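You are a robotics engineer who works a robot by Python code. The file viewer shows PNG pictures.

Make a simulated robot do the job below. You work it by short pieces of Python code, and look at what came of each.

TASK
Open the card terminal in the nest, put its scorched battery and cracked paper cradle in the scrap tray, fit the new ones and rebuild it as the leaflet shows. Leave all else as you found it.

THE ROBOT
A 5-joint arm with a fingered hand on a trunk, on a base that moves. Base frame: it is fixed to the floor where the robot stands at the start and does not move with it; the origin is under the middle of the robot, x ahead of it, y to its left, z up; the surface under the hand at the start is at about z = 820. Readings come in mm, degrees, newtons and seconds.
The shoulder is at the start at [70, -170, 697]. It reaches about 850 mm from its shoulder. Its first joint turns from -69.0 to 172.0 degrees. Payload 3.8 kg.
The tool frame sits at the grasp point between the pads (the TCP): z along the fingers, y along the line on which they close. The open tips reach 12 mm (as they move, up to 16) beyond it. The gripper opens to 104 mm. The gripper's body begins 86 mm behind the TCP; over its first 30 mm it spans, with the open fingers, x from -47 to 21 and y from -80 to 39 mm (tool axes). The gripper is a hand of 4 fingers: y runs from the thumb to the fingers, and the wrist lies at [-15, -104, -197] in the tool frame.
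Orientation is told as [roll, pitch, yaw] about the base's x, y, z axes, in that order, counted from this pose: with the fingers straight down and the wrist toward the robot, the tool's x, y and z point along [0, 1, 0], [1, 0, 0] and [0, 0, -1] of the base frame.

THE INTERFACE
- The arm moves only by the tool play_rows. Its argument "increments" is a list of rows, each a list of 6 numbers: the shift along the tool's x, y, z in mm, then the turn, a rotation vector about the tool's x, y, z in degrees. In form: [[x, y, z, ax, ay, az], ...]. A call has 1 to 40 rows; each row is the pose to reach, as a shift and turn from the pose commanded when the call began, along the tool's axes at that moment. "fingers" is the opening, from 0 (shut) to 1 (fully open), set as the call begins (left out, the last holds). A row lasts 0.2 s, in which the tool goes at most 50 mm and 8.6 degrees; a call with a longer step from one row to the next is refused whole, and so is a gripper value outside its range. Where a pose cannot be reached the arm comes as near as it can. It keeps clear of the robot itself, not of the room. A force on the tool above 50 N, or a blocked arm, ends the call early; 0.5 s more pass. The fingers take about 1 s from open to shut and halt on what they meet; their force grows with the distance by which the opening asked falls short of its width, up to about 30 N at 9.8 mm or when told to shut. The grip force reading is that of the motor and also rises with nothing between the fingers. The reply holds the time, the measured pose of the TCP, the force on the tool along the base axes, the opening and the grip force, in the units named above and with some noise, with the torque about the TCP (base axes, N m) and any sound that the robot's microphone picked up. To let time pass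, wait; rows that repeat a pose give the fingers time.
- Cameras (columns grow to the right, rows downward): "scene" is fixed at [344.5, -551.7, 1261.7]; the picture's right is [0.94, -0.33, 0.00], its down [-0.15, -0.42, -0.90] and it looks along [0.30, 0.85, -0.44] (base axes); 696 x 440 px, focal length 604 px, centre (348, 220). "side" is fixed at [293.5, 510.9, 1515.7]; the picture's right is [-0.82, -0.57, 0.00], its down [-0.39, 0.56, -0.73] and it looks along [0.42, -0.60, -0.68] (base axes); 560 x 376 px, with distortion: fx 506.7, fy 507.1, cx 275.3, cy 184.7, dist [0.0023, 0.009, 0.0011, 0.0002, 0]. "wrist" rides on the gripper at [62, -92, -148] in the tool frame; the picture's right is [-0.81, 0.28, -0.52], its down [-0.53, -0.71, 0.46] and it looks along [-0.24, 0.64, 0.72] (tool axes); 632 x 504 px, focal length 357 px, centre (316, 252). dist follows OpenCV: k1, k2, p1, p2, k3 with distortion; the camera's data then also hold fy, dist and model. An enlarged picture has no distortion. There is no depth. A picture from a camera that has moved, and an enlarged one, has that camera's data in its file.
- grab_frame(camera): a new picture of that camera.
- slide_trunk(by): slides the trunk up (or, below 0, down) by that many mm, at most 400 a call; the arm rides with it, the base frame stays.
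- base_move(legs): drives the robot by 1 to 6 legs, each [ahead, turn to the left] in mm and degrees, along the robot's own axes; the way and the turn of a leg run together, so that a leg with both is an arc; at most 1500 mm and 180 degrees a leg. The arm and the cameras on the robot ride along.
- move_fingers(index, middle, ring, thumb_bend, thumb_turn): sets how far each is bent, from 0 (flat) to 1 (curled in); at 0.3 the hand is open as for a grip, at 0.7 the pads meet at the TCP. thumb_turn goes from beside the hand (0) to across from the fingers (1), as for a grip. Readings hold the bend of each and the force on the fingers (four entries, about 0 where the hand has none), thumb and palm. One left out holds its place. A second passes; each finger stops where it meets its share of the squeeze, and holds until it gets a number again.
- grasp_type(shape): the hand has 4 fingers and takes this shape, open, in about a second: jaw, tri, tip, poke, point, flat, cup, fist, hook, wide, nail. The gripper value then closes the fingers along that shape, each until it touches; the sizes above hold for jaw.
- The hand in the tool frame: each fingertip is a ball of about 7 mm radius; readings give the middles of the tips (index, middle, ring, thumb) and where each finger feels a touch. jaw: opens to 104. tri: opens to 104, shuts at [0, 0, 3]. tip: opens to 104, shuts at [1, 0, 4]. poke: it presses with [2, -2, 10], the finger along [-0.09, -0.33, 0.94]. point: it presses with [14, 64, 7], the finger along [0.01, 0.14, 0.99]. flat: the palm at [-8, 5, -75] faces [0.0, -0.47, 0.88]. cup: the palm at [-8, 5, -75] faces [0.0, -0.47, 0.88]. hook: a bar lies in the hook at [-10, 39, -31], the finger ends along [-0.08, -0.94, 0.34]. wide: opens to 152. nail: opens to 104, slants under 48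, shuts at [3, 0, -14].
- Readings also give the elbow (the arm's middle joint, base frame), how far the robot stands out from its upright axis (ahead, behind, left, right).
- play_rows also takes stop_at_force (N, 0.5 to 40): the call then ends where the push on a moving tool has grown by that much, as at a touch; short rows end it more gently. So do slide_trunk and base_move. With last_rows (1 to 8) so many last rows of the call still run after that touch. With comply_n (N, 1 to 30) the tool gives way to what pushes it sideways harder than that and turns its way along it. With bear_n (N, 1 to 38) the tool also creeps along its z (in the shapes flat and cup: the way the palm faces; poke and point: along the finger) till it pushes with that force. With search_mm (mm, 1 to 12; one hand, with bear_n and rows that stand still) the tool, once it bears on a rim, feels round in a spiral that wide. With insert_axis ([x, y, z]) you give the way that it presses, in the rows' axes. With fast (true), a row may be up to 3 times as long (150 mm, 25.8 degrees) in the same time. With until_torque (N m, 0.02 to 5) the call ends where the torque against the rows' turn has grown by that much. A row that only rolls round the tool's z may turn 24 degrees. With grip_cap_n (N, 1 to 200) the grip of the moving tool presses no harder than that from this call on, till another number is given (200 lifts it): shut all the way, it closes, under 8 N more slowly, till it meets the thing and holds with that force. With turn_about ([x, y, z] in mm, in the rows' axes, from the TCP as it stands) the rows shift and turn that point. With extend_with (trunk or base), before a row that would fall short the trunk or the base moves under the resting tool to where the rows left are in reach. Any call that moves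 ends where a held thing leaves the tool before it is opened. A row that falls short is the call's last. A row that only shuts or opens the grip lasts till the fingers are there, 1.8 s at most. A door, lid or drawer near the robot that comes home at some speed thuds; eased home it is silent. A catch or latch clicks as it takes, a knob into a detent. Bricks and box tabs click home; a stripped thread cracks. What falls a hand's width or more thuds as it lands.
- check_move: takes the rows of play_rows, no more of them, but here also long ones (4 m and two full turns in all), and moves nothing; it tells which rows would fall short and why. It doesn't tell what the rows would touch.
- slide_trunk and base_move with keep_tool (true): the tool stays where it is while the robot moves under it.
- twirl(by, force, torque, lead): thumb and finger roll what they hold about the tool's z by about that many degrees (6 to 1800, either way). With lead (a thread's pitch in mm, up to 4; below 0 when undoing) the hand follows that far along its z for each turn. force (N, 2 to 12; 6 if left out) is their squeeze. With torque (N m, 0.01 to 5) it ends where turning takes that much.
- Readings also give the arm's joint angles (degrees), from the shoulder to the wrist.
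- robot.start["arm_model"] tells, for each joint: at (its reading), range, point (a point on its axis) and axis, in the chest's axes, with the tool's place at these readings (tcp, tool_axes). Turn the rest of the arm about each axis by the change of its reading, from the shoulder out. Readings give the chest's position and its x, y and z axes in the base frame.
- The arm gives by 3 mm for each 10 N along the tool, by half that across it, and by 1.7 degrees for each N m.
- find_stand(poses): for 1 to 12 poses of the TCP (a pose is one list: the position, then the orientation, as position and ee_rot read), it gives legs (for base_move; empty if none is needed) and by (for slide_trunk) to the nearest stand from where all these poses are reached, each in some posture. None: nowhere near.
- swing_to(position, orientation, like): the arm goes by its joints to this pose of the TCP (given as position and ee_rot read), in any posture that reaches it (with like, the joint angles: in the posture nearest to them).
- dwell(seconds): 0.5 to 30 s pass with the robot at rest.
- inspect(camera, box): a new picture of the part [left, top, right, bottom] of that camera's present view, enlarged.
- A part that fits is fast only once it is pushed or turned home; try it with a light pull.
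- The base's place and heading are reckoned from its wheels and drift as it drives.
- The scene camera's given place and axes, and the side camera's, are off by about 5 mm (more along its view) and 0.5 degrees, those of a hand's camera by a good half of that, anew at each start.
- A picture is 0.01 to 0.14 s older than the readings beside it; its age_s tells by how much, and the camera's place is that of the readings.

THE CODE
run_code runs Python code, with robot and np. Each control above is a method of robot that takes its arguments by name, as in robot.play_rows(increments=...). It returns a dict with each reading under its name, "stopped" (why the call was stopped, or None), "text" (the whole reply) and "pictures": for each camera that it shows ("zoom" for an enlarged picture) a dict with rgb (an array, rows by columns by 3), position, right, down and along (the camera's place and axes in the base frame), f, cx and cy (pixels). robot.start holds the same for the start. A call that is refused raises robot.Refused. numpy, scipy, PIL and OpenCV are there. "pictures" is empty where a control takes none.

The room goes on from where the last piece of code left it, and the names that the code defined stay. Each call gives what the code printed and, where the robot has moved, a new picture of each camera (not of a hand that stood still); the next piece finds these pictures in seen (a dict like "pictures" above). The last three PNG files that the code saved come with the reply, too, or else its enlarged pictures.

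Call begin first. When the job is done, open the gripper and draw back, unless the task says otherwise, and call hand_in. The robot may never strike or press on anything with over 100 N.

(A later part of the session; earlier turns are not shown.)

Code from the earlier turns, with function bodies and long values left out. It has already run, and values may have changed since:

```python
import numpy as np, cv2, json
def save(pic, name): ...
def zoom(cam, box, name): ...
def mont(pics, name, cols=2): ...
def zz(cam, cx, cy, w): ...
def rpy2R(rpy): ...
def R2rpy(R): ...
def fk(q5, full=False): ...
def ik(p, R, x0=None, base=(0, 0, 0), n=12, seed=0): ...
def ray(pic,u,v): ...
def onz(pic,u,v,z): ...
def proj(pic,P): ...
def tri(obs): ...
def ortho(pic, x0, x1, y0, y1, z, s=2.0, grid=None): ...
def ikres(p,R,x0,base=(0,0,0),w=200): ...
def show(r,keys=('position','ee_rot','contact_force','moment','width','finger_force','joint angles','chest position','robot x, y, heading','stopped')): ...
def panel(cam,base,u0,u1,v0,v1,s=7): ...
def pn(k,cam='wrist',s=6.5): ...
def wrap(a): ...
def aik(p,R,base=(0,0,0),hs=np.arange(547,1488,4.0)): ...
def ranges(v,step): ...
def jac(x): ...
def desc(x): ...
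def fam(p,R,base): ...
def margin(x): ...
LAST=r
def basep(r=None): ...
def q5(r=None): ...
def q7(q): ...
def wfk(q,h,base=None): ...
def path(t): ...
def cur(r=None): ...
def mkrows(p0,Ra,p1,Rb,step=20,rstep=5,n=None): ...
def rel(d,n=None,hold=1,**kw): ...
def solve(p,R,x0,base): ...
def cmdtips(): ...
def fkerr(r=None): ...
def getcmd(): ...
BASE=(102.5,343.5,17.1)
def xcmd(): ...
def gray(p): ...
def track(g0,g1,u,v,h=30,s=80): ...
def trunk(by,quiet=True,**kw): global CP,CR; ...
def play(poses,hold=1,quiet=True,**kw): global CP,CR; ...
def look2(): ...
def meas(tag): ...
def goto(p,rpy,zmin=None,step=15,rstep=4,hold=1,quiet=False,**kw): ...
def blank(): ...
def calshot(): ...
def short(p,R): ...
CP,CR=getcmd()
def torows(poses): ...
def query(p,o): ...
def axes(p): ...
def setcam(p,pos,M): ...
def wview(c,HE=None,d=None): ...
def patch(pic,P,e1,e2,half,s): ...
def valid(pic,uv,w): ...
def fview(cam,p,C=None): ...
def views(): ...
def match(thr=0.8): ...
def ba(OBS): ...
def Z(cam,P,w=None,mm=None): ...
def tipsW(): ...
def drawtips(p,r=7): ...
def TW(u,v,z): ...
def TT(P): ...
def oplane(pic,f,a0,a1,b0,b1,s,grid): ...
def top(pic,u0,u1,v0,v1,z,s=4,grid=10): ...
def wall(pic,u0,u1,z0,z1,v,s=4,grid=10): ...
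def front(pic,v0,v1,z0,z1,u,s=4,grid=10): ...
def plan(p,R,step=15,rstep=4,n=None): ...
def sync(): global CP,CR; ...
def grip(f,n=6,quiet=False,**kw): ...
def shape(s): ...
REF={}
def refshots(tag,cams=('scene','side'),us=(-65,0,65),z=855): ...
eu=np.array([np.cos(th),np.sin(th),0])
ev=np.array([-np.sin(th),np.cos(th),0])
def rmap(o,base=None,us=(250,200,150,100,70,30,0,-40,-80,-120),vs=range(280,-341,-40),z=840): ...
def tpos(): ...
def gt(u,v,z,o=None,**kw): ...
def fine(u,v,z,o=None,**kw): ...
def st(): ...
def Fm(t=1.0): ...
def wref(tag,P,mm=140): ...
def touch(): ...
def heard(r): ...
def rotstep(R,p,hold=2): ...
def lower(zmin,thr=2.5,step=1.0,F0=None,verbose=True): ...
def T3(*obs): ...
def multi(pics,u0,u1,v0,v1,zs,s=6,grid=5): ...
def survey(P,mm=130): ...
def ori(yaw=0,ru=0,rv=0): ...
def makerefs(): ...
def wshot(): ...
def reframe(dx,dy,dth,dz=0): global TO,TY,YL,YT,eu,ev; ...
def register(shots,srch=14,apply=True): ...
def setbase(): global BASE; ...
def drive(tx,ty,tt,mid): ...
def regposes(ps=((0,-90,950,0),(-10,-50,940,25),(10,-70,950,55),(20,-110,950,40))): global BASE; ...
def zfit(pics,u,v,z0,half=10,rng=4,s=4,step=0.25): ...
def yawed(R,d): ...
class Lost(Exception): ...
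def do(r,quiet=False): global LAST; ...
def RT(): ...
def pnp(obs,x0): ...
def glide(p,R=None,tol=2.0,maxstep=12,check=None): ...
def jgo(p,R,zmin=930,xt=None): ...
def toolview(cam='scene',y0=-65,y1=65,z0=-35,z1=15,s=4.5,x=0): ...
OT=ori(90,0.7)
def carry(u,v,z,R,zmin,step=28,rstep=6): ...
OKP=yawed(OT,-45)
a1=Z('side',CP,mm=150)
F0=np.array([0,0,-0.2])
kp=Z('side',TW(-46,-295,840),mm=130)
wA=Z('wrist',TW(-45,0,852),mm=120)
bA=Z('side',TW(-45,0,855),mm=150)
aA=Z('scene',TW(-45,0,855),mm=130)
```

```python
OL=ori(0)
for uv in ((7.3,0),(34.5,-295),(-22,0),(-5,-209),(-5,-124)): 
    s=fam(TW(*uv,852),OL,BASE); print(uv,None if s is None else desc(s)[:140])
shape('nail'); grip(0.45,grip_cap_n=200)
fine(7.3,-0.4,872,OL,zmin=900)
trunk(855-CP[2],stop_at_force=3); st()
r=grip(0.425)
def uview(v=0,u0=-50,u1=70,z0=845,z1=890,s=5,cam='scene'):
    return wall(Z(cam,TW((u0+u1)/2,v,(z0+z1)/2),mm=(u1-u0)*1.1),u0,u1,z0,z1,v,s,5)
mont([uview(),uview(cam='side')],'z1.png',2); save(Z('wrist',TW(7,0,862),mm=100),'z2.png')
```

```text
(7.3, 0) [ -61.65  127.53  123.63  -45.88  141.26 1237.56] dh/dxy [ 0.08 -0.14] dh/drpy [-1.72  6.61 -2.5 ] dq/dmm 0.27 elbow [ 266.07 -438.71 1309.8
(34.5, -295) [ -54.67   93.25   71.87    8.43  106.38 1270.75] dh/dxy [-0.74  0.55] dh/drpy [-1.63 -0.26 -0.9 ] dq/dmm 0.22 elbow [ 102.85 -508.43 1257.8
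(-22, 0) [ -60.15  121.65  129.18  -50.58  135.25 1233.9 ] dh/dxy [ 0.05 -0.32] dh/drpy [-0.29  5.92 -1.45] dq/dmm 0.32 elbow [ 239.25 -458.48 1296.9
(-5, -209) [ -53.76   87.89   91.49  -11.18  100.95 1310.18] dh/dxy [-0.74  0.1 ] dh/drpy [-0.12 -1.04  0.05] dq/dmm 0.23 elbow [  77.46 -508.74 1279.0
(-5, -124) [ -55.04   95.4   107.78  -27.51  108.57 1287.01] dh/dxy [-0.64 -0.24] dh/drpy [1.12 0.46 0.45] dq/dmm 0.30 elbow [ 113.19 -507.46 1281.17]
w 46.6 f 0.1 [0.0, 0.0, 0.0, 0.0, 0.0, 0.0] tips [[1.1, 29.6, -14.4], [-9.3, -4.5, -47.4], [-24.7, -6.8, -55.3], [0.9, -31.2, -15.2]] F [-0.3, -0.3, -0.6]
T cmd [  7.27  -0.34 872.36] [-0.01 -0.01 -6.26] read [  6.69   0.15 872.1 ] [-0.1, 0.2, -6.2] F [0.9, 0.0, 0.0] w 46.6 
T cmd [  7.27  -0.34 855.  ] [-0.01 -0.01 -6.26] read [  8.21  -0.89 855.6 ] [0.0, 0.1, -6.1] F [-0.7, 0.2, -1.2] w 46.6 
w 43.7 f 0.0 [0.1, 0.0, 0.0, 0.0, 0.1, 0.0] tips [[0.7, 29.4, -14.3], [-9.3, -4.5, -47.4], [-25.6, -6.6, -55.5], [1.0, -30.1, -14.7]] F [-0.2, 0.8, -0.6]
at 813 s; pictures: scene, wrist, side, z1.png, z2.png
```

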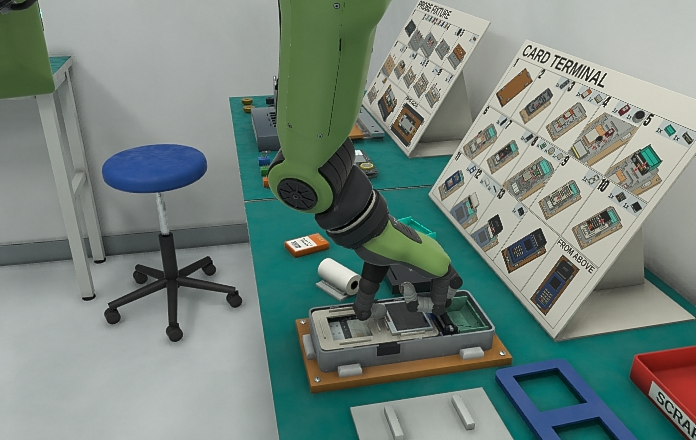

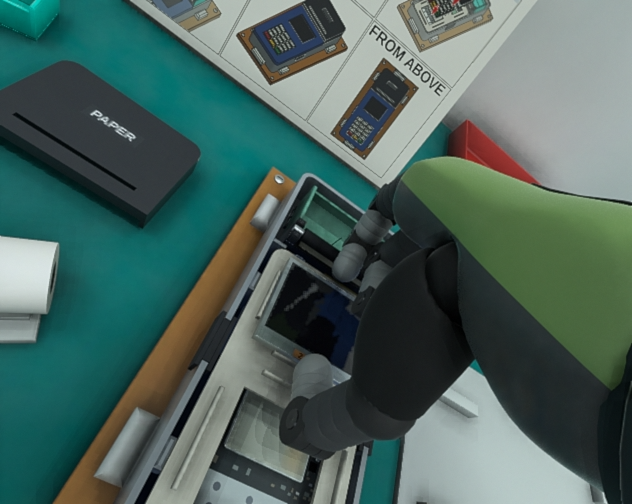

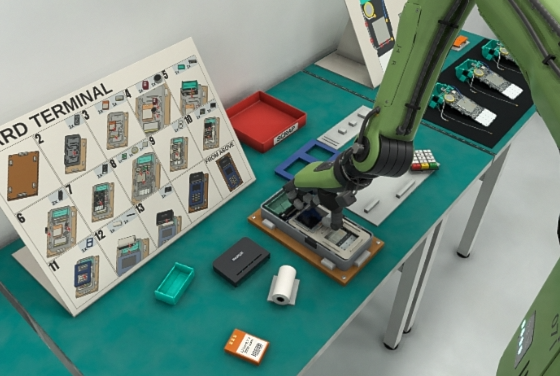

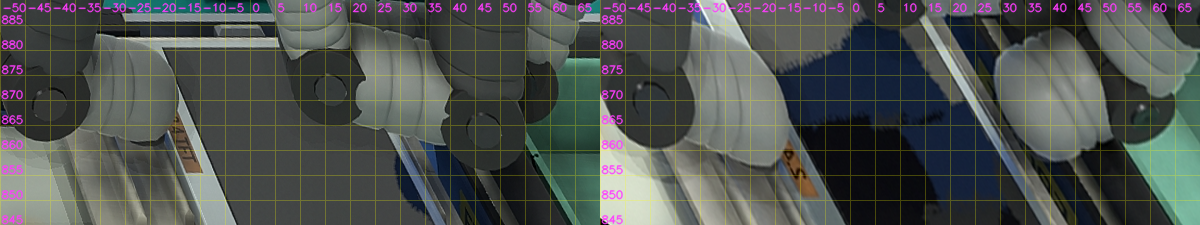

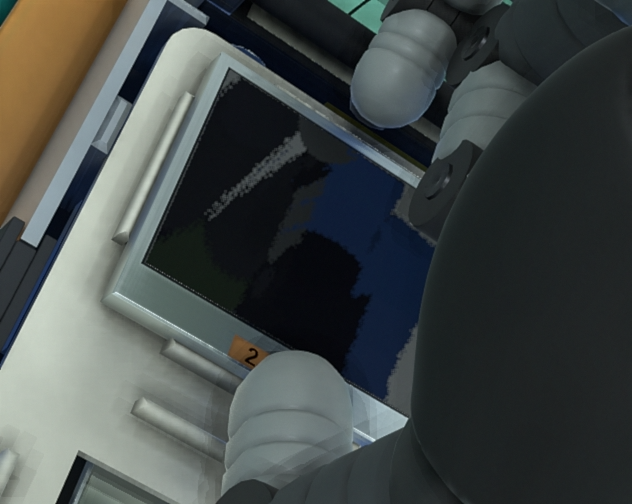

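```python
def ff(): return np.array(LAST['finger forces'])[[0,1,2,4]]
def feel(zmin,step=0.6,thr=0.4,both=True,fmax=4):
    while CP[2]>zmin+0.05:
        trunk(-min(step,CP[2]-zmin)); f=ff(); print('  z %.1f'%CP[2],f,LAST['contact_force'],touch())
        if (both and min(f[0],f[3])>thr) or (not both and f.max()>thr) or f.max()>fmax: break
feel(850,fmax=2.5)
zt=CP[2]; trunk(0.3)
grip(0,grip_cap_n=6); print(touch())
trunk(4); print(touch(),LAST['width'],ff())
mont([uview(),uview(cam='side')],'z1.png',2); mont([Z('wrist',TW(7,0,862),mm=100),Z('scene',TW(0,0,862),mm=120)],'z2.png')
```

```text
z 854.4 [0.1 0.1 0.  0. ] [0.7, -0.5, 0.2] -
  z 853.8 [0.  0.1 0.  0.1] [-0.3, 0.8, -0.3] -
  z 853.2 [0.  0.1 0.  0. ] [0.0, 0.0, -1.5] -
  z 852.6 [0. 0. 0. 0.] [-0.1, 0.7, 0.1] -
  z 852.0 [0.  0.  0.  0.1] [0.8, 0.4, -1.1] -
  z 851.4 [0.  0.1 0.1 3.8] [0.8, 0.0, 3.4]  [-, -, -, [-2.6, -25.1, -7.9]]
position [602.9, -32.9, 851.1] | ee_rot [0.2, -0.1, -6.1] | contact_force [0.0, 0.4, 0.9] | moment [-0.01, -0.02, 0.0] | width 40.9 | finger_force 5.7 | joint [-61.4, 127.5, 0.0, 123.7, 0.0, -45.9, 141.1] | chest [129.1, 238.5, 1236.5] | robot [127.6, 238.8, 10.0] | stopped stopped in row 4: the held thing left the tool; the commanded pose is now the measured one
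Traceback (most recent call last):
  File "code79", line 9, in <module>
    grip(0,grip_cap_n=6); print(touch())
    ~~~~^^^^^^^^^^^^^^^^
  File "code29", line 36, in grip
    r=do(robot.play_rows(increments=[[0]*6]*n,fingers=float(f),**kw),True)
  File "code62", line 10, in do
    sync(); raise Lost(r['stopped'])
            ^^^^^^^^^^^^^^^^^^^^^^^^
Lost: stopped in row 4: the held thing left the tool; the commanded pose is now the measured one
at 819 s; pictures: scene, wrist, side
```

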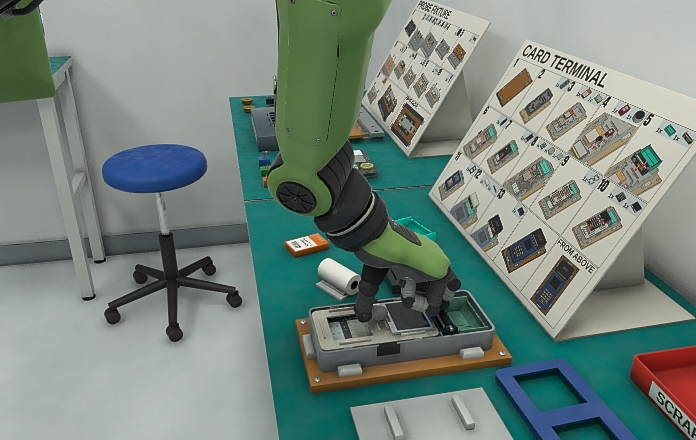

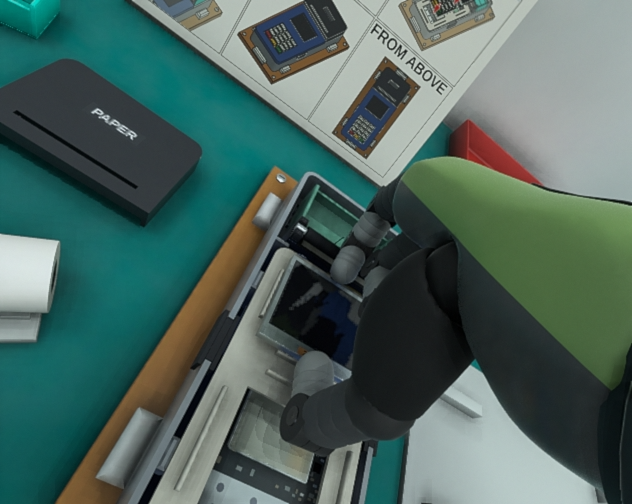

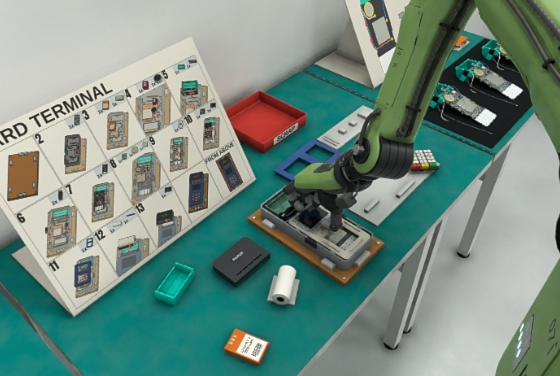

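```python
print(LAST['text'].split('width')[1][:420]); st()
mont([Z('wrist',TW(7,0,862),mm=110),Z('scene',TW(0,0,862),mm=130),Z('side',TW(0,0,862),mm=150)],'z1.png')
```

```text
: 40.9
finger_force: 5.7
shape: nail
bend: [0.64, 0.99, 1.0, 0.42, 1.0]
finger forces: [4.3, 0.1, 0.0, 0.0, 4.7, 0.0]
fingertips: [[2.7, 27.5, -14.3], [-8.1, -2.3, -54.9], [-25.0, -6.2, -63.7], [0.5, -29.4, -15.4]]
touch: [[4.0, 23.5, -6.2], -, -, [-1.4, -23.6, -7.9]]
joint angles: [-61.4, 127.5, 0.0, 123.7, 0.0, -45.9, 141.1]
elbow: [468.5, -147.6, 1308.0]
joints allow a turn about the tool's z of: [0.0, 0.0]
trunk 
T cmd [  7.15  -0.44 852.24] [-0.03 -0.05 -6.12] read [  7.5   -0.87 851.1 ] [0.2, -0.1, -6.1] F [0.0, 0.4, 0.9] w 40.9 stopped in row 4: the held thing left the tool; the commanded pose is now the measured one
at 819 s; pictures: z1.png
```

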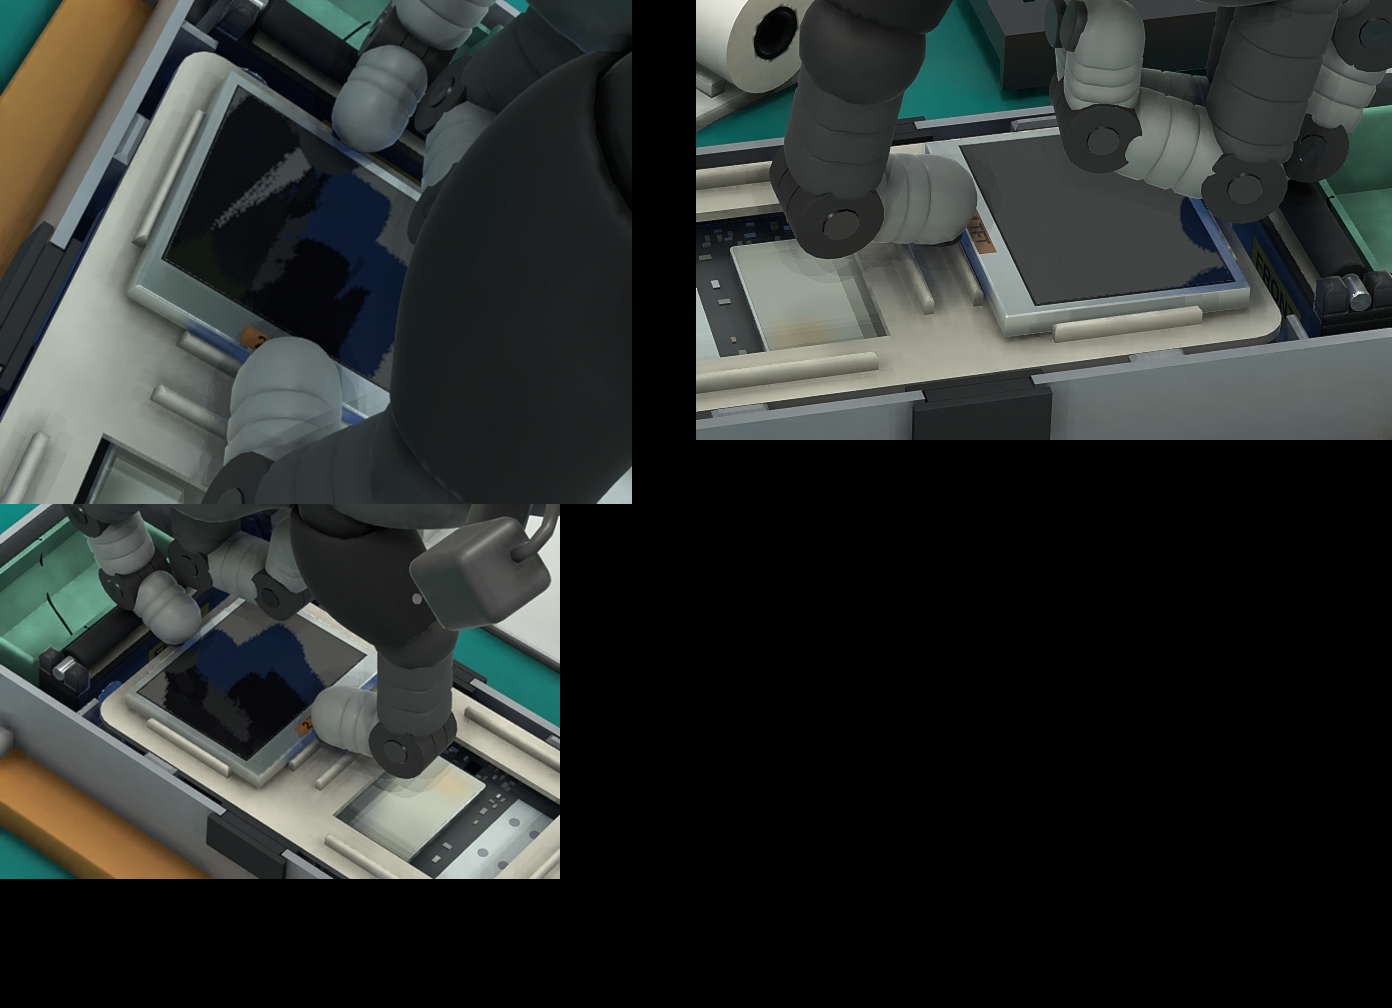

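```python
trunk(4); print(touch(),LAST['width'],ff(),LAST['contact_force'])
mont([Z('scene',TW(0,0,862),mm=130),Z('side',TW(0,0,862),mm=150)],'z1.png')
```

```text
[[-3.2, 22.6, -8.5], -, -, [-2.1, -23.0, -6.3]] 40.6 [4.9 0.  0.  4.8] [1.0, 0.1, -0.6]
at 819 s; pictures: scene, wrist, side, z1.png
```

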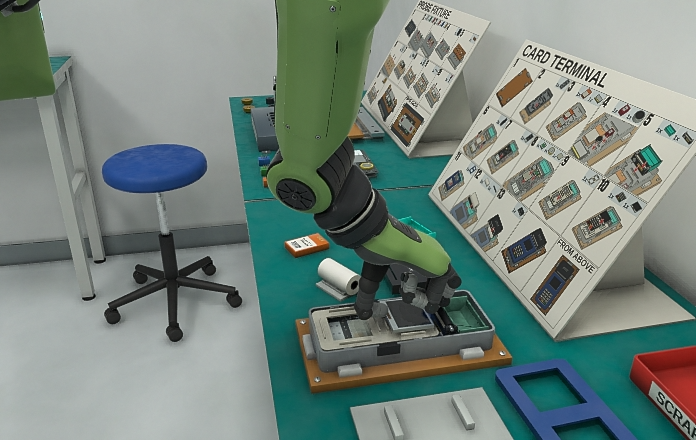

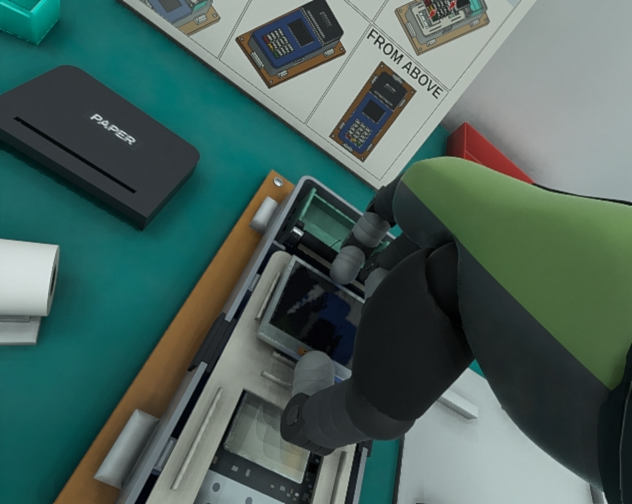

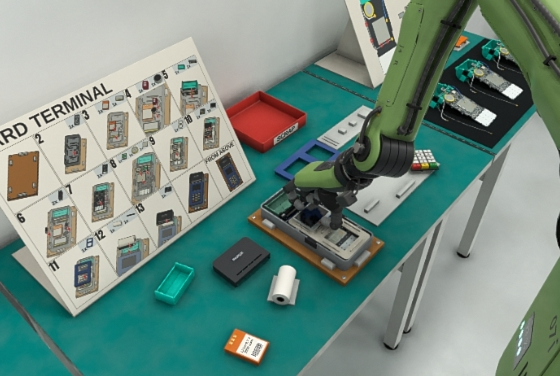

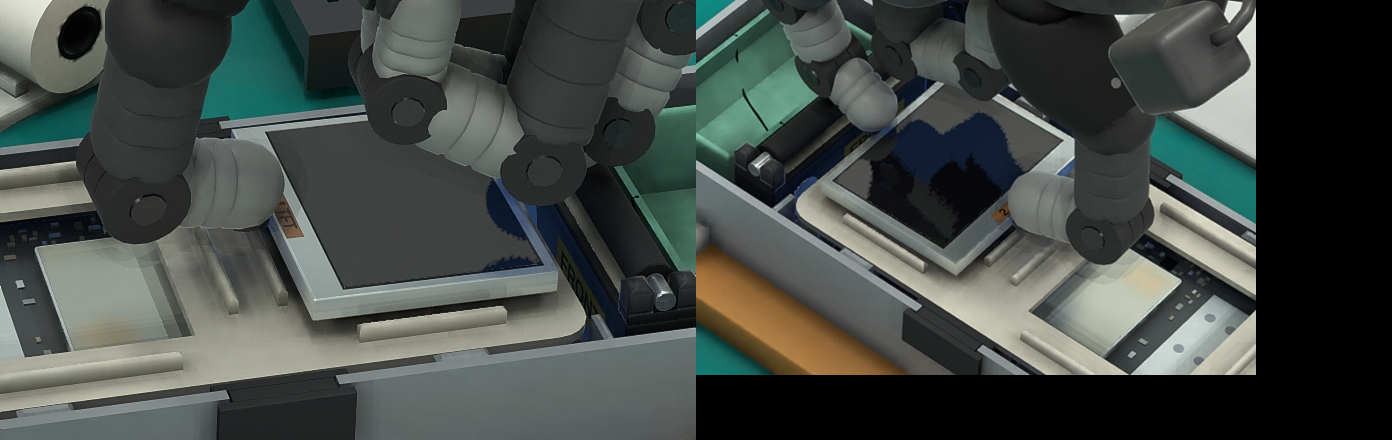

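```python
def creep(P,t=6,cam='scene',mm=116,h=25):
    a=Z(cam,P,mm=mm); uv=proj(a,P); do(robot.dwell(seconds=t),True); b=Z(cam,P,mm=mm)
    d=track(gray(a),gray(b),uv[0],uv[1],h,40); s=((P-a['position'])@a['along'])/a['f']
    return np.array(d[:2])*s,d[2]
c1=creep(TW(-14,-27,866),6); print(c1,touch())
if np.abs(c1[0]).max()<0.5:
    trunk(16)
    carry(34.5,-295,840,OL,zmin=872); sync(); st()
    a1=Z('side',CP+[0,0,10],mm=150)
    trunk(831-CP[2],stop_at_force=2); lower(827,thr=1.5,step=0.7,F0=np.array([0,0,-0.15]))
    mont([a1,Z('side',CP+[0,0,10],mm=150)],'z1.png',2)
```

```text
(array([-0.39,  0.06]), 0.9860981702804565)  [[-3.2, 22.6, -8.1], -, -, [-3.0, -22.6, -7.2]]
carried in 6.1 s  [[-3.5, 24.0, -6.5], -, -, [-1.9, -21.4, -7.2]] 40.8
T cmd [  33.5  -294.94  840.26] [ 0.05  0.03 -6.24] read [  35.53 -294.46  839.6 ] [0.1, 0.0, -6.1] F [-0.5, 0.2, -0.1] w 40.8 
  z 830.3 [ 0.1 -0.2 -0.8] [0.01, 0.02, -0.03]
  z 829.6 [ 0.  -0.2  1.3] [0.02, -0.03, -0.02]
  z 828.9 [0.5 0.1 3.2] [0.03, 0.03, -0.02]
at 837 s; pictures: scene, wrist, side, z1.png
```

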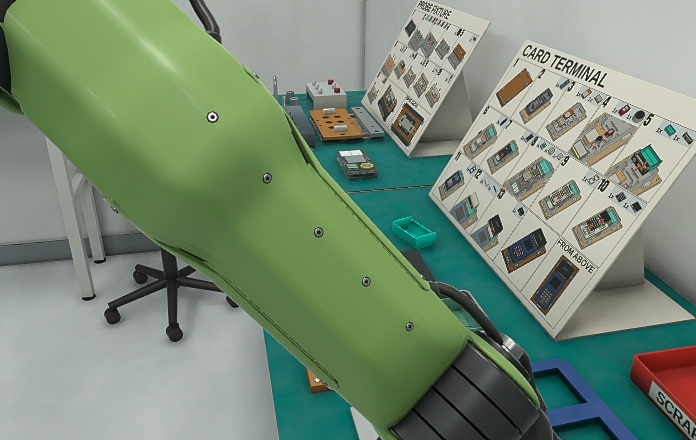

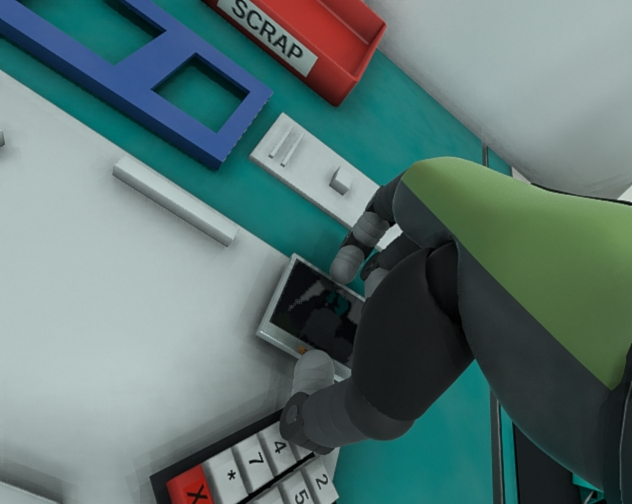

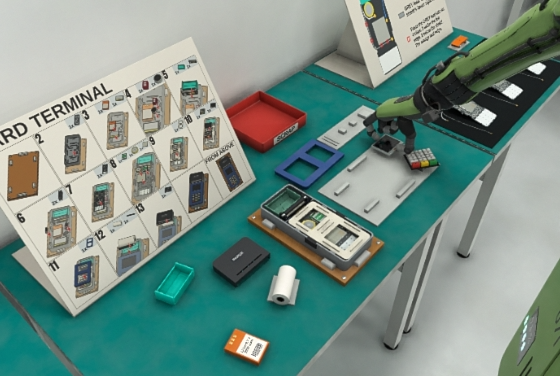

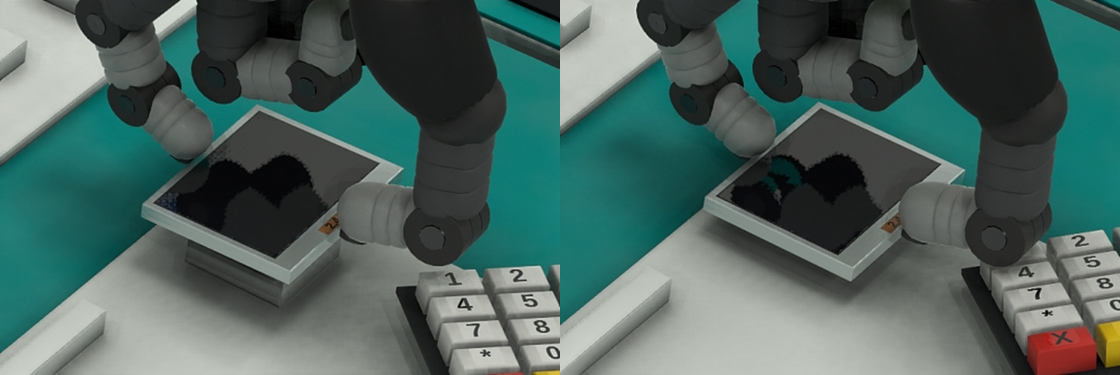

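```python
print(touch(),ff()); trunk(0.5); grip(0.44); print(touch()); trunk(40); DISPPARK=(33.5,-294.9,829.4)
k2=Z('side',TW(-46,-295,840),mm=130); print('keypad moved px',track(gray(kp),gray(k2),270,200,60,30))
gt(-10,-70,925,ori(0),zmin=880); sync()
wA=Z('wrist',TW(0,0,852),mm=120); bA=Z('side',TW(-5,0,855),mm=150); dp=Z('side',TW(0,-295,838),mm=170)
gt(-10,60,980,ori(50),zmin=925); sync()
aA=Z('scene',TW(-5,0,855),mm=130)
mont([wA,aA,bA,dp],'z1.png')
```

```text
[[-2.5, 23.4, -8.2], -, -, [-1.9, -22.2, -6.9]] [5.4 0.  0.  5.7]
w 45.3 f 0.1 [0.1, 0.0, 0.0, 0.0, 0.2, 0.0] tips [[2.0, 30.2, -13.9], [-9.6, -1.5, -57.5], [-24.5, -3.4, -65.5], [1.0, -30.3, -15.1]] F [0.9, -1.1, 0.4]
-
keypad moved px (np.float32(0.5041199), np.float32(0.19065857), 0.9860929846763611)
at 851 s; pictures: scene, wrist, side, z1.png
```

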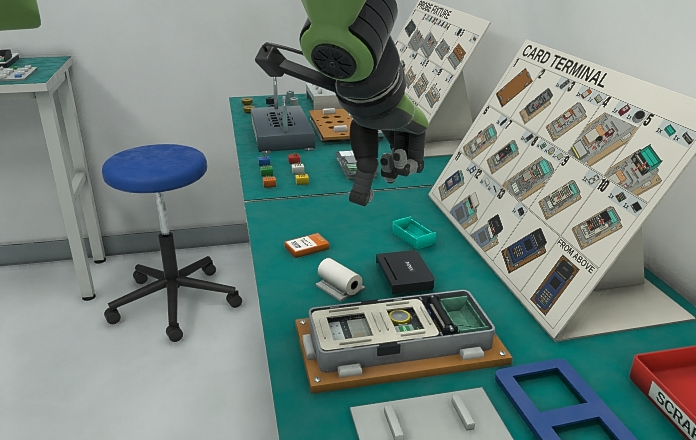

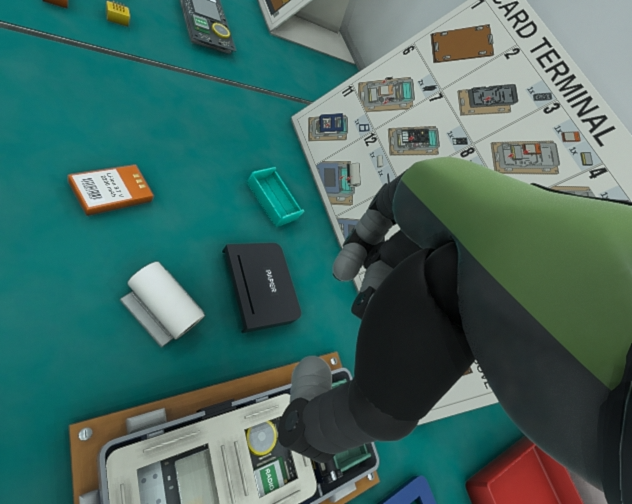

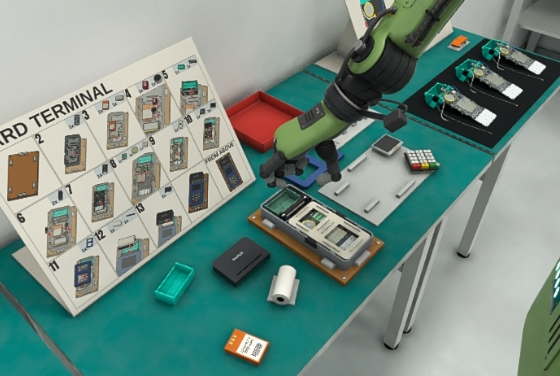

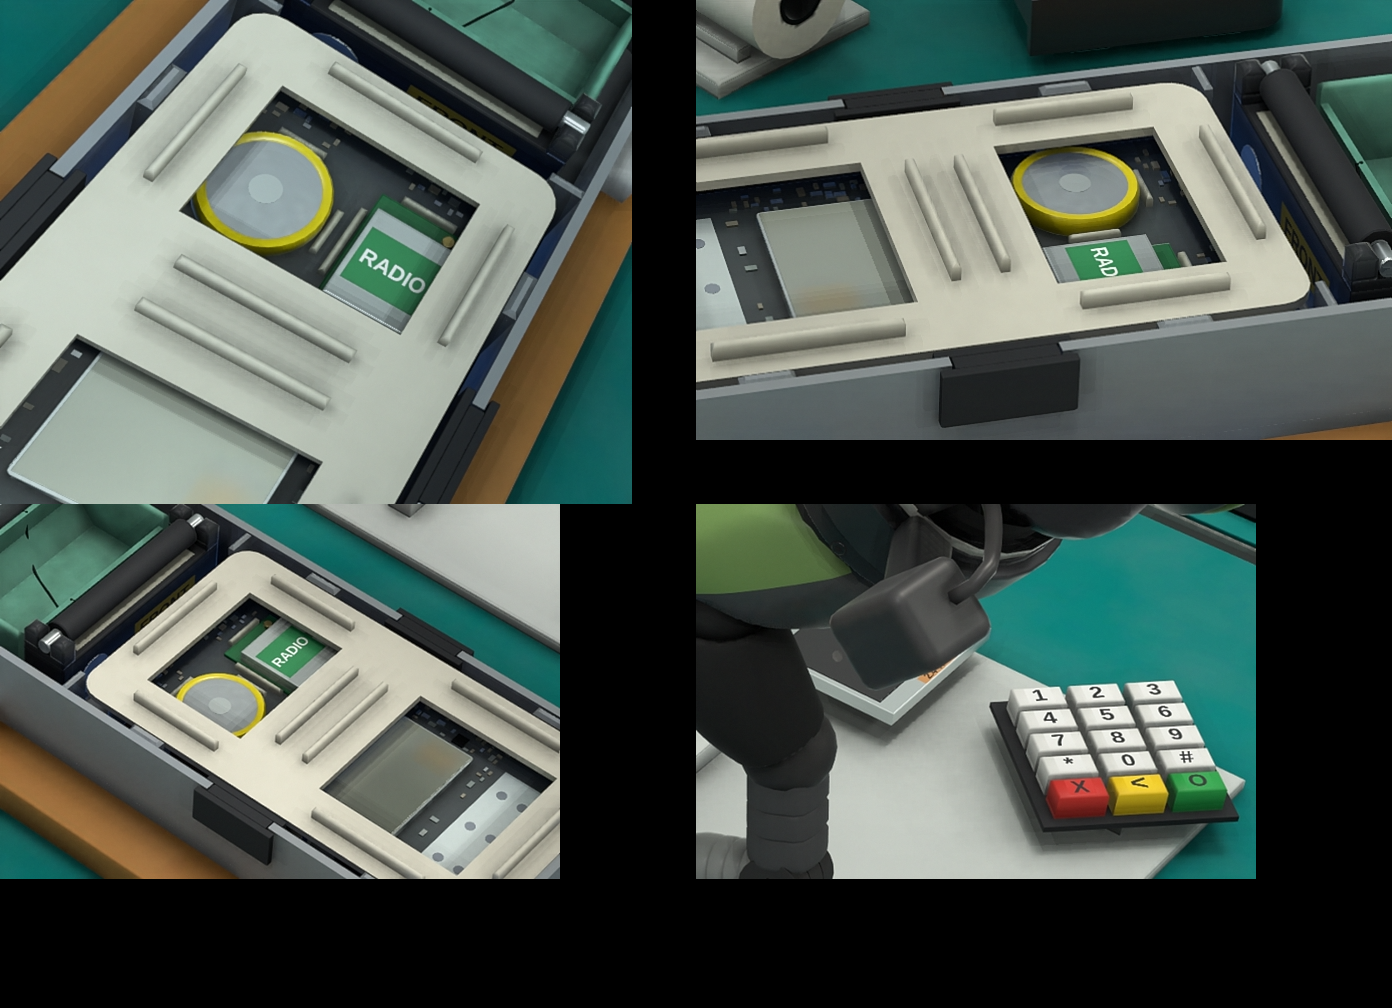

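```python
print('window',T3((wA,180,211),(aA,299,147),(bA,241,233)),T3((wA,403,334),(aA,361,282),(bA,342,146)),T3((wA,479,204),(aA,530,263),(bA,249,89)),T3((wA,282,86),(aA,459,128),(bA,150,172)))
print('coin centre',T3((wA,265,188),(aA,379,182),(bA,220,201)))
print('radio',zfit([wA,bA],3,-13,852,half=4,rng=3,s=6))
REF['frame']=dict(w=wA,a=aA,b=bA)
mont([top(wA,-45,60,-45,45,857.2,5,5),top(wA,-45,60,-45,45,852.5,5,5)],'z1.png',2)
```

```text
window (array([ -8.5,  22.2, 857.4]), array([0.8, 0.5, 0.5])) (array([ -8.7, -21.5, 857.3]), array([0.6, 0.2, 0.4])) (array([ 23.4, -21.5, 857. ]), array([0.6, 0.4, 0.4])) (array([ 23.2,  21.8, 857.9]), array([1.1, 0.7, 0.8]))
coin centre (array([  5.2,  13.7, 853.2]), array([0.7, 0.4, 0.5]))
radio (np.float32(0.574487), np.float64(852.25))
at 851 s; pictures: z1.png
```

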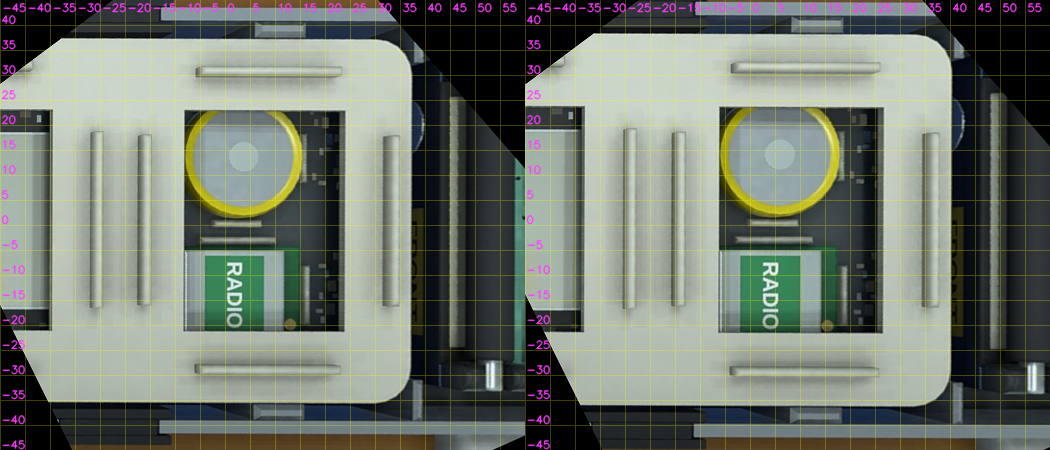

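```python
def sgrip(f,**kw):
    try: return grip(f,**kw)
    except Lost as e: print('(note: %s)'%e); return grip(f,**kw)
grip(0.27,grip_cap_n=200)
fine(-21.9,-1.6,868,OL,zmin=900)
trunk(849-CP[2],stop_at_force=3); st()
feel(845.7,step=0.8,both=False)
sgrip(0,grip_cap_n=5); print(touch())
a0=Z('scene',TW(-22,0,860),mm=160)
hs=heard(trunk(3)); print(touch(),LAST['width'],ff(),Fm(0.5))
hs=heard(trunk(3)); print(touch(),LAST['width'],ff(),Fm(0.5))
mont([a0,Z('scene',TW(-22,0,860),mm=160),Z('side',TW(-22,0,860),mm=180),Z('wrist',TW(-22,0,860),mm=130)],'z1.png')
```

```text
w 27.6 f 0.1 [0.1, 0.0, 0.0, 0.1, 0.0, 0.0] tips [[1.8, 20.7, -12.6], [-9.2, -3.9, -46.3], [-25.4, -6.4, -55.0], [2.1, -22.3, -15.6]] F [0.3, 0.1, -0.2]
T cmd [-22.07  -1.27 868.19] [-0.03  0.02 -6.27] read [-20.71  -1.35 869.2 ] [-0.1, 0.3, -6.1] F [0.4, 0.0, -1.2] w 27.6 
T cmd [-22.07  -1.27 849.  ] [-0.03  0.02 -6.27] read [-22.47  -0.94 847.8 ] [0.0, 0.2, -6.1] F [-0.8, 0.3, 0.2] w 27.6 
  z 848.2 [0.1 0.1 0.  0. ] [-0.1, 0.1, 0.8] -
  z 847.4 [0.  0.1 0.  0. ] [0.9, 0.0, -0.9] -
  z 846.6 [0.  0.1 0.  0. ] [0.1, -0.1, 0.5] -
  z 845.8 [0.1 0.  0.  0. ] [0.3, -0.1, 0.1] -
  z 845.7 [0.1 0.1 0.  0. ] [0.2, 0.3, -0.4] -
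w 20.1 f 5.0 [5.6, 0.0, 0.0, 0.1, 7.8, 0.0] tips [[2.6, 16.4, -13.0], [-8.5, -3.1, -56.0], [-24.8, -5.8, -62.4], [1.3, -19.3, -14.3]] F [0.0, -1.8, 1.0]
 [[0.4, 11.9, -7.8], -, -, [3.6, -13.9, -8.8]]
 [[-1.4, 12.2, -7.8], -, -, [3.2, -13.7, -6.9]] 19.6 [4.6 0.  0.  8.2] [ 0.2  0.5 -1.5]
 [[-0.9, 11.6, -8.0], -, -, [3.9, -14.1, -7.7]] 19.5 [4.9 0.  0.1 7.5] [ 2.8 -0.8 -2.3]
at 871 s; pictures: scene, wrist, side, z1.png
```

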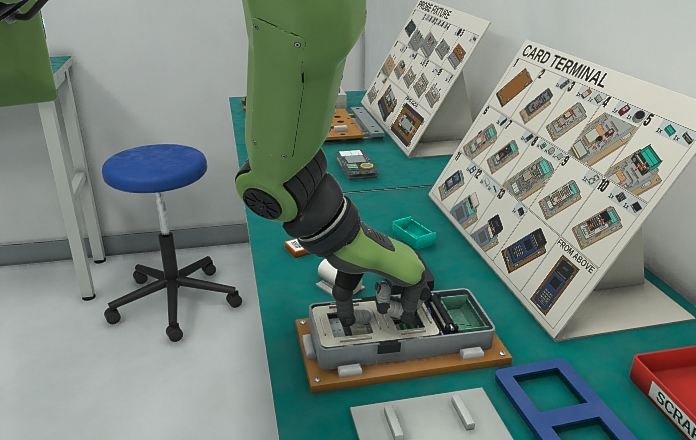

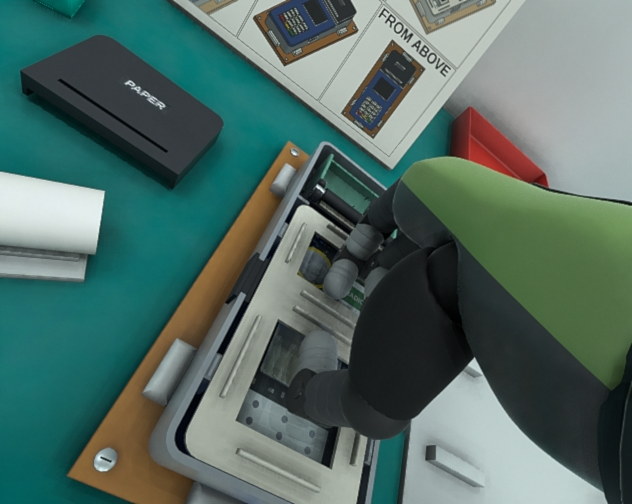

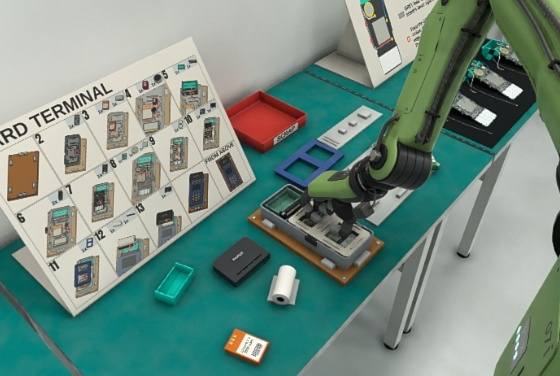

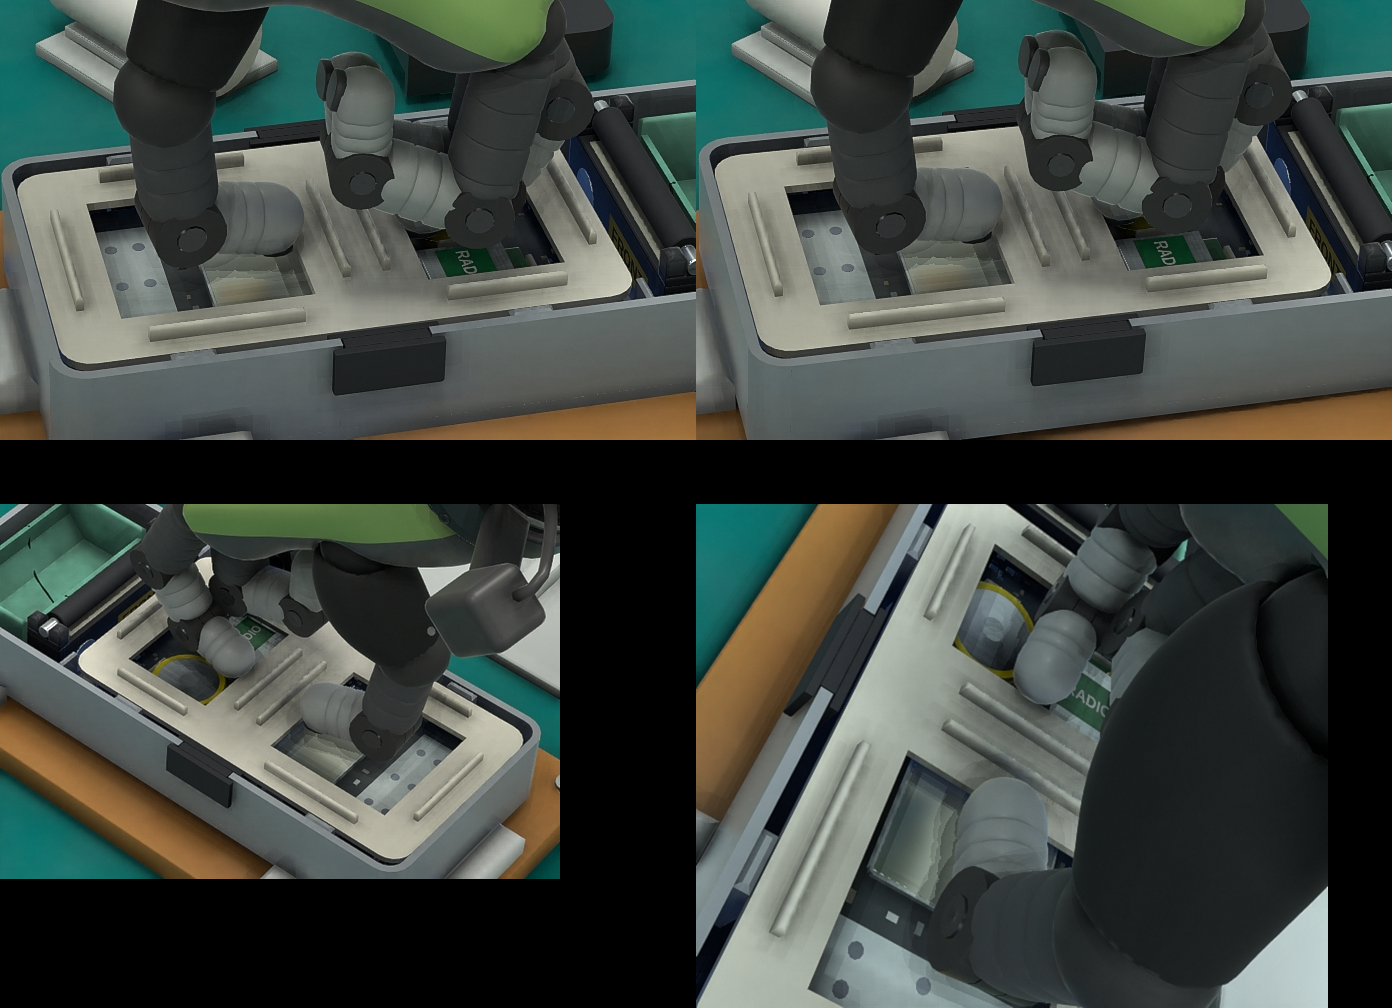

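```python
trunk(-2.0); sgrip(0,grip_cap_n=16); print(Fm(0.5),LAST['moment'],touch())
pc=CP.copy(); hs=[]
for dy in (1.0,2.0,3.0,4.0,5.0):
    hs=rotstep(ori(dy),pc); F=Fm(0.5)
    print(dy,F,LAST['moment'],LAST['ee_rot'],ff(),touch())
    if hs or heard(LAST) or abs(LAST['moment'][2])>0.4: break
s2=Z('scene',TW(0,0,855),mm=290); s3=Z('side',TW(0,0,855),mm=290)
mont([wall(s2,-120,120,820,885,-42,4.5),wall(s3,-120,120,820,885,42,4.5)],'z1.png',1)
```

```text
w 19.0 f 15.7 [14.8, 0.0, 0.0, 0.0, 18.5, 0.1] tips [[4.8, 16.4, -12.5], [-9.3, -2.5, -58.0], [-24.7, -4.2, -65.5], [3.0, -19.0, -13.8]] F [1.8, 0.2, -1.8]
[ 2.6 -0.6 -2.5] [-0.07, -0.01, -0.03]  [[-0.2, 12.6, -7.5], -, -, [5.7, -13.6, -8.1]]
1.0 [ 1.9  0.  -2.6] [-0.03, -0.02, -0.06] [-0.1, 0.1, -5.2] [14.7  0.1  0.  22.9]  [[0.3, 11.8, -6.7], -, -, [5.6, -13.5, -7.8]]
2.0 [ 2.  -0.7 -0.9] [-0.01, -0.01, -0.02] [-0.1, 0.0, -4.4] [14.3  0.2  0.  22.1]  [[0.0, 11.5, -7.1], -, -, [4.6, -14.6, -8.3]]
3.0 [ 2.9 -0.9 -2.8] [-0.01, -0.04, 0.02] [-0.1, 0.2, -3.5] [ 9.5  0.   0.  16.6]  [[-1.3, 11.5, -7.8], -, -, [4.2, -13.9, -7.4]]
4.0 [ 2.7 -1.  -1.7] [-0.04, -0.05, -0.08] [-0.2, 0.4, -2.5] [ 7.3  0.   0.  15.4]  [[-1.1, 11.6, -8.1], -, -, [4.3, -14.0, -8.4]]
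5.0 [ 2.3  0.4 -1.4] [-0.01, -0.01, -0.05] [0.1, 0.1, -1.3] [ 7.6  0.   0.  16. ]  [[-0.6, 11.7, -7.3], -, -, [4.6, -14.6, -7.7]]
at 883 s; pictures: scene, wrist, side, z1.png
```

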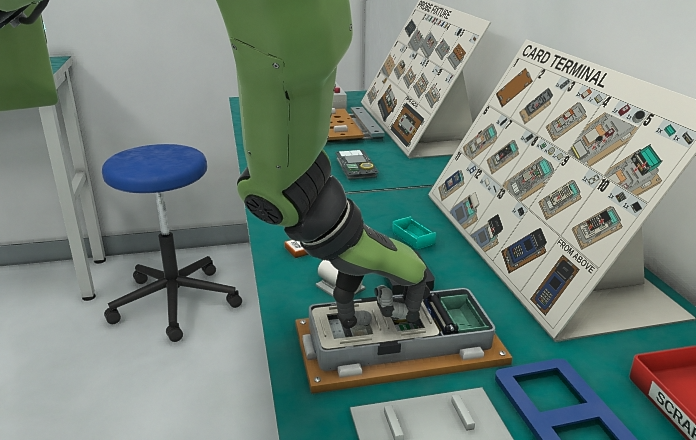

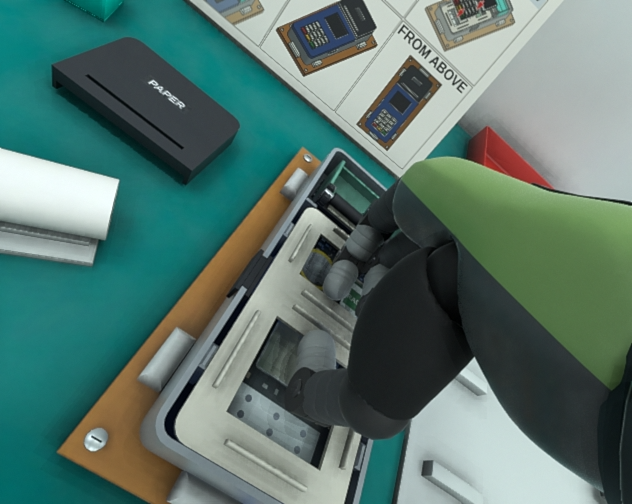

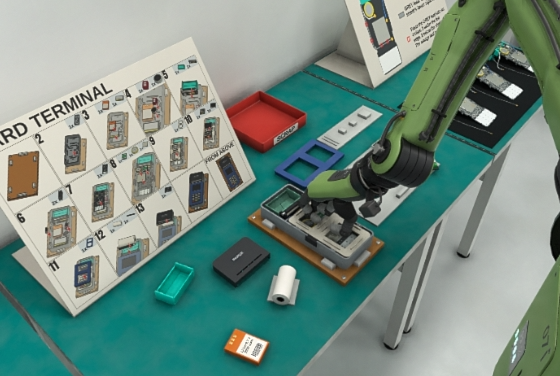

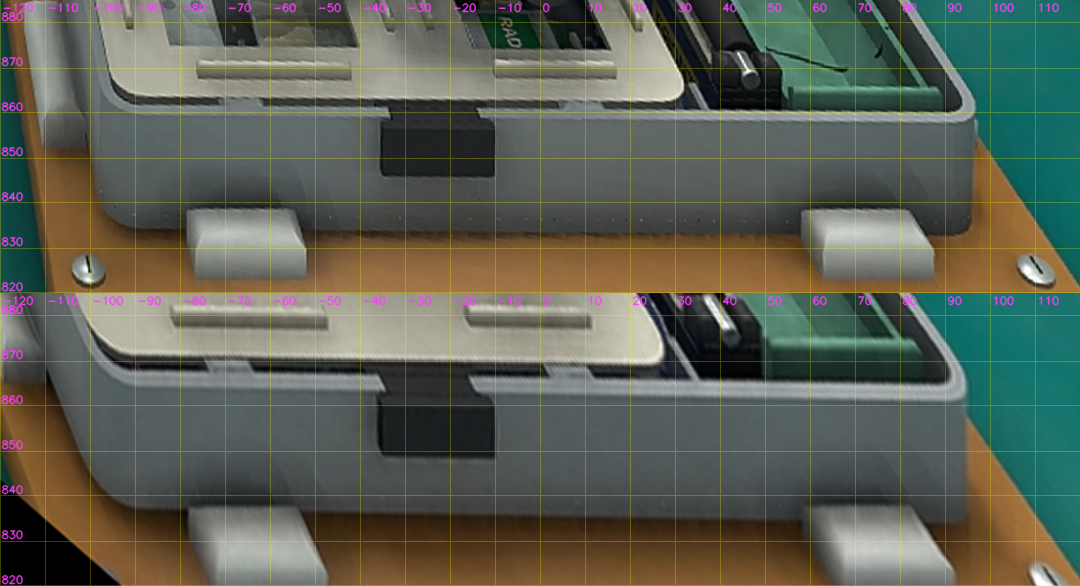

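```python
for dy in (3,1.5,0): rotstep(ori(dy),pc)
rotstep(ori(0),pc-ev*2.0); trunk(-1.0); print(Fm(0.5),LAST['moment'],ff(),touch())
pc=CP.copy(); hs=[]
for k in range(1,9):
    hs=rotstep(ori(0),pc-eu*0.7*k); F=Fm(0.5)
    print(k,F,LAST['moment'],ff(),LAST['width'],touch())
    if hs or heard(LAST) or abs(F[0])>13: break
s2=Z('scene',TW(0,0,855),mm=290); s3=Z('side',TW(0,0,855),mm=290)
mont([wall(s2,-120,120,820,885,-42,4.5),wall(s3,-120,120,820,885,42,4.5)],'z1.png',1)
```

```text
[2.6 1.8 0.1] [-0.03, -0.06, 0.1] [17.4  0.1  0.  21.6]  [[0.2, 11.8, -6.9], -, -, [3.7, -13.8, -8.0]]
1 [ 3.   2.3 -0.6] [-0.05, -0.06, 0.05] [17.5  0.1  0.  21.6] 17.8  [[-0.8, 12.4, -7.2], -, -, [3.8, -15.0, -6.7]]
2 [ 4.9  2.8 -2.9] [0.02, -0.02, 0.18] [17.6  0.   0.  22.1] 18.5  [[-1.6, 11.9, -7.4], -, -, [1.0, -13.8, -7.0]]
3 [ 6.3  2.2 -2.9] [-0.02, -0.01, 0.17] [18.   0.1  0.1 22.4] 18.4  [[-2.3, 11.5, -6.8], -, -, [-0.1, -13.5, -7.0]]
4 [ 7.   1.7 -0.2] [0.02, -0.06, 0.22] [18.7  0.1  0.  23.5] 18.5  [[-1.5, 11.9, -8.8], -, -, [1.0, -13.3, -6.6]]
5 [ 7.5  1.2 -1.9] [-0.01, -0.03, 0.25] [19.3  0.   0.  23.5] 18.9  [[-1.8, 11.4, -7.8], -, -, [0.7, -13.8, -6.8]]
6 [ 8.   1.9 -1.4] [0.0, -0.01, 0.23] [19.3  0.1  0.  23.4] 18.9  [[-2.5, 11.3, -8.0], -, -, [1.1, -14.3, -7.0]]
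7 [10.   1.5 -2.6] [0.0, -0.06, 0.22] [20.   0.1  0.  24. ] 19.0  [[-1.5, 13.2, -8.3], -, -, [0.6, -12.9, -7.2]]
8 [ 9.6  2.4 -2.4] [-0.01, -0.07, 0.25] [20.2  0.1  0.1 24.5] 19.0  [[-2.1, 13.3, -8.1], -, -, [1.1, -12.9, -7.4]]
at 901 s; pictures: scene, wrist, side, z1.png
```

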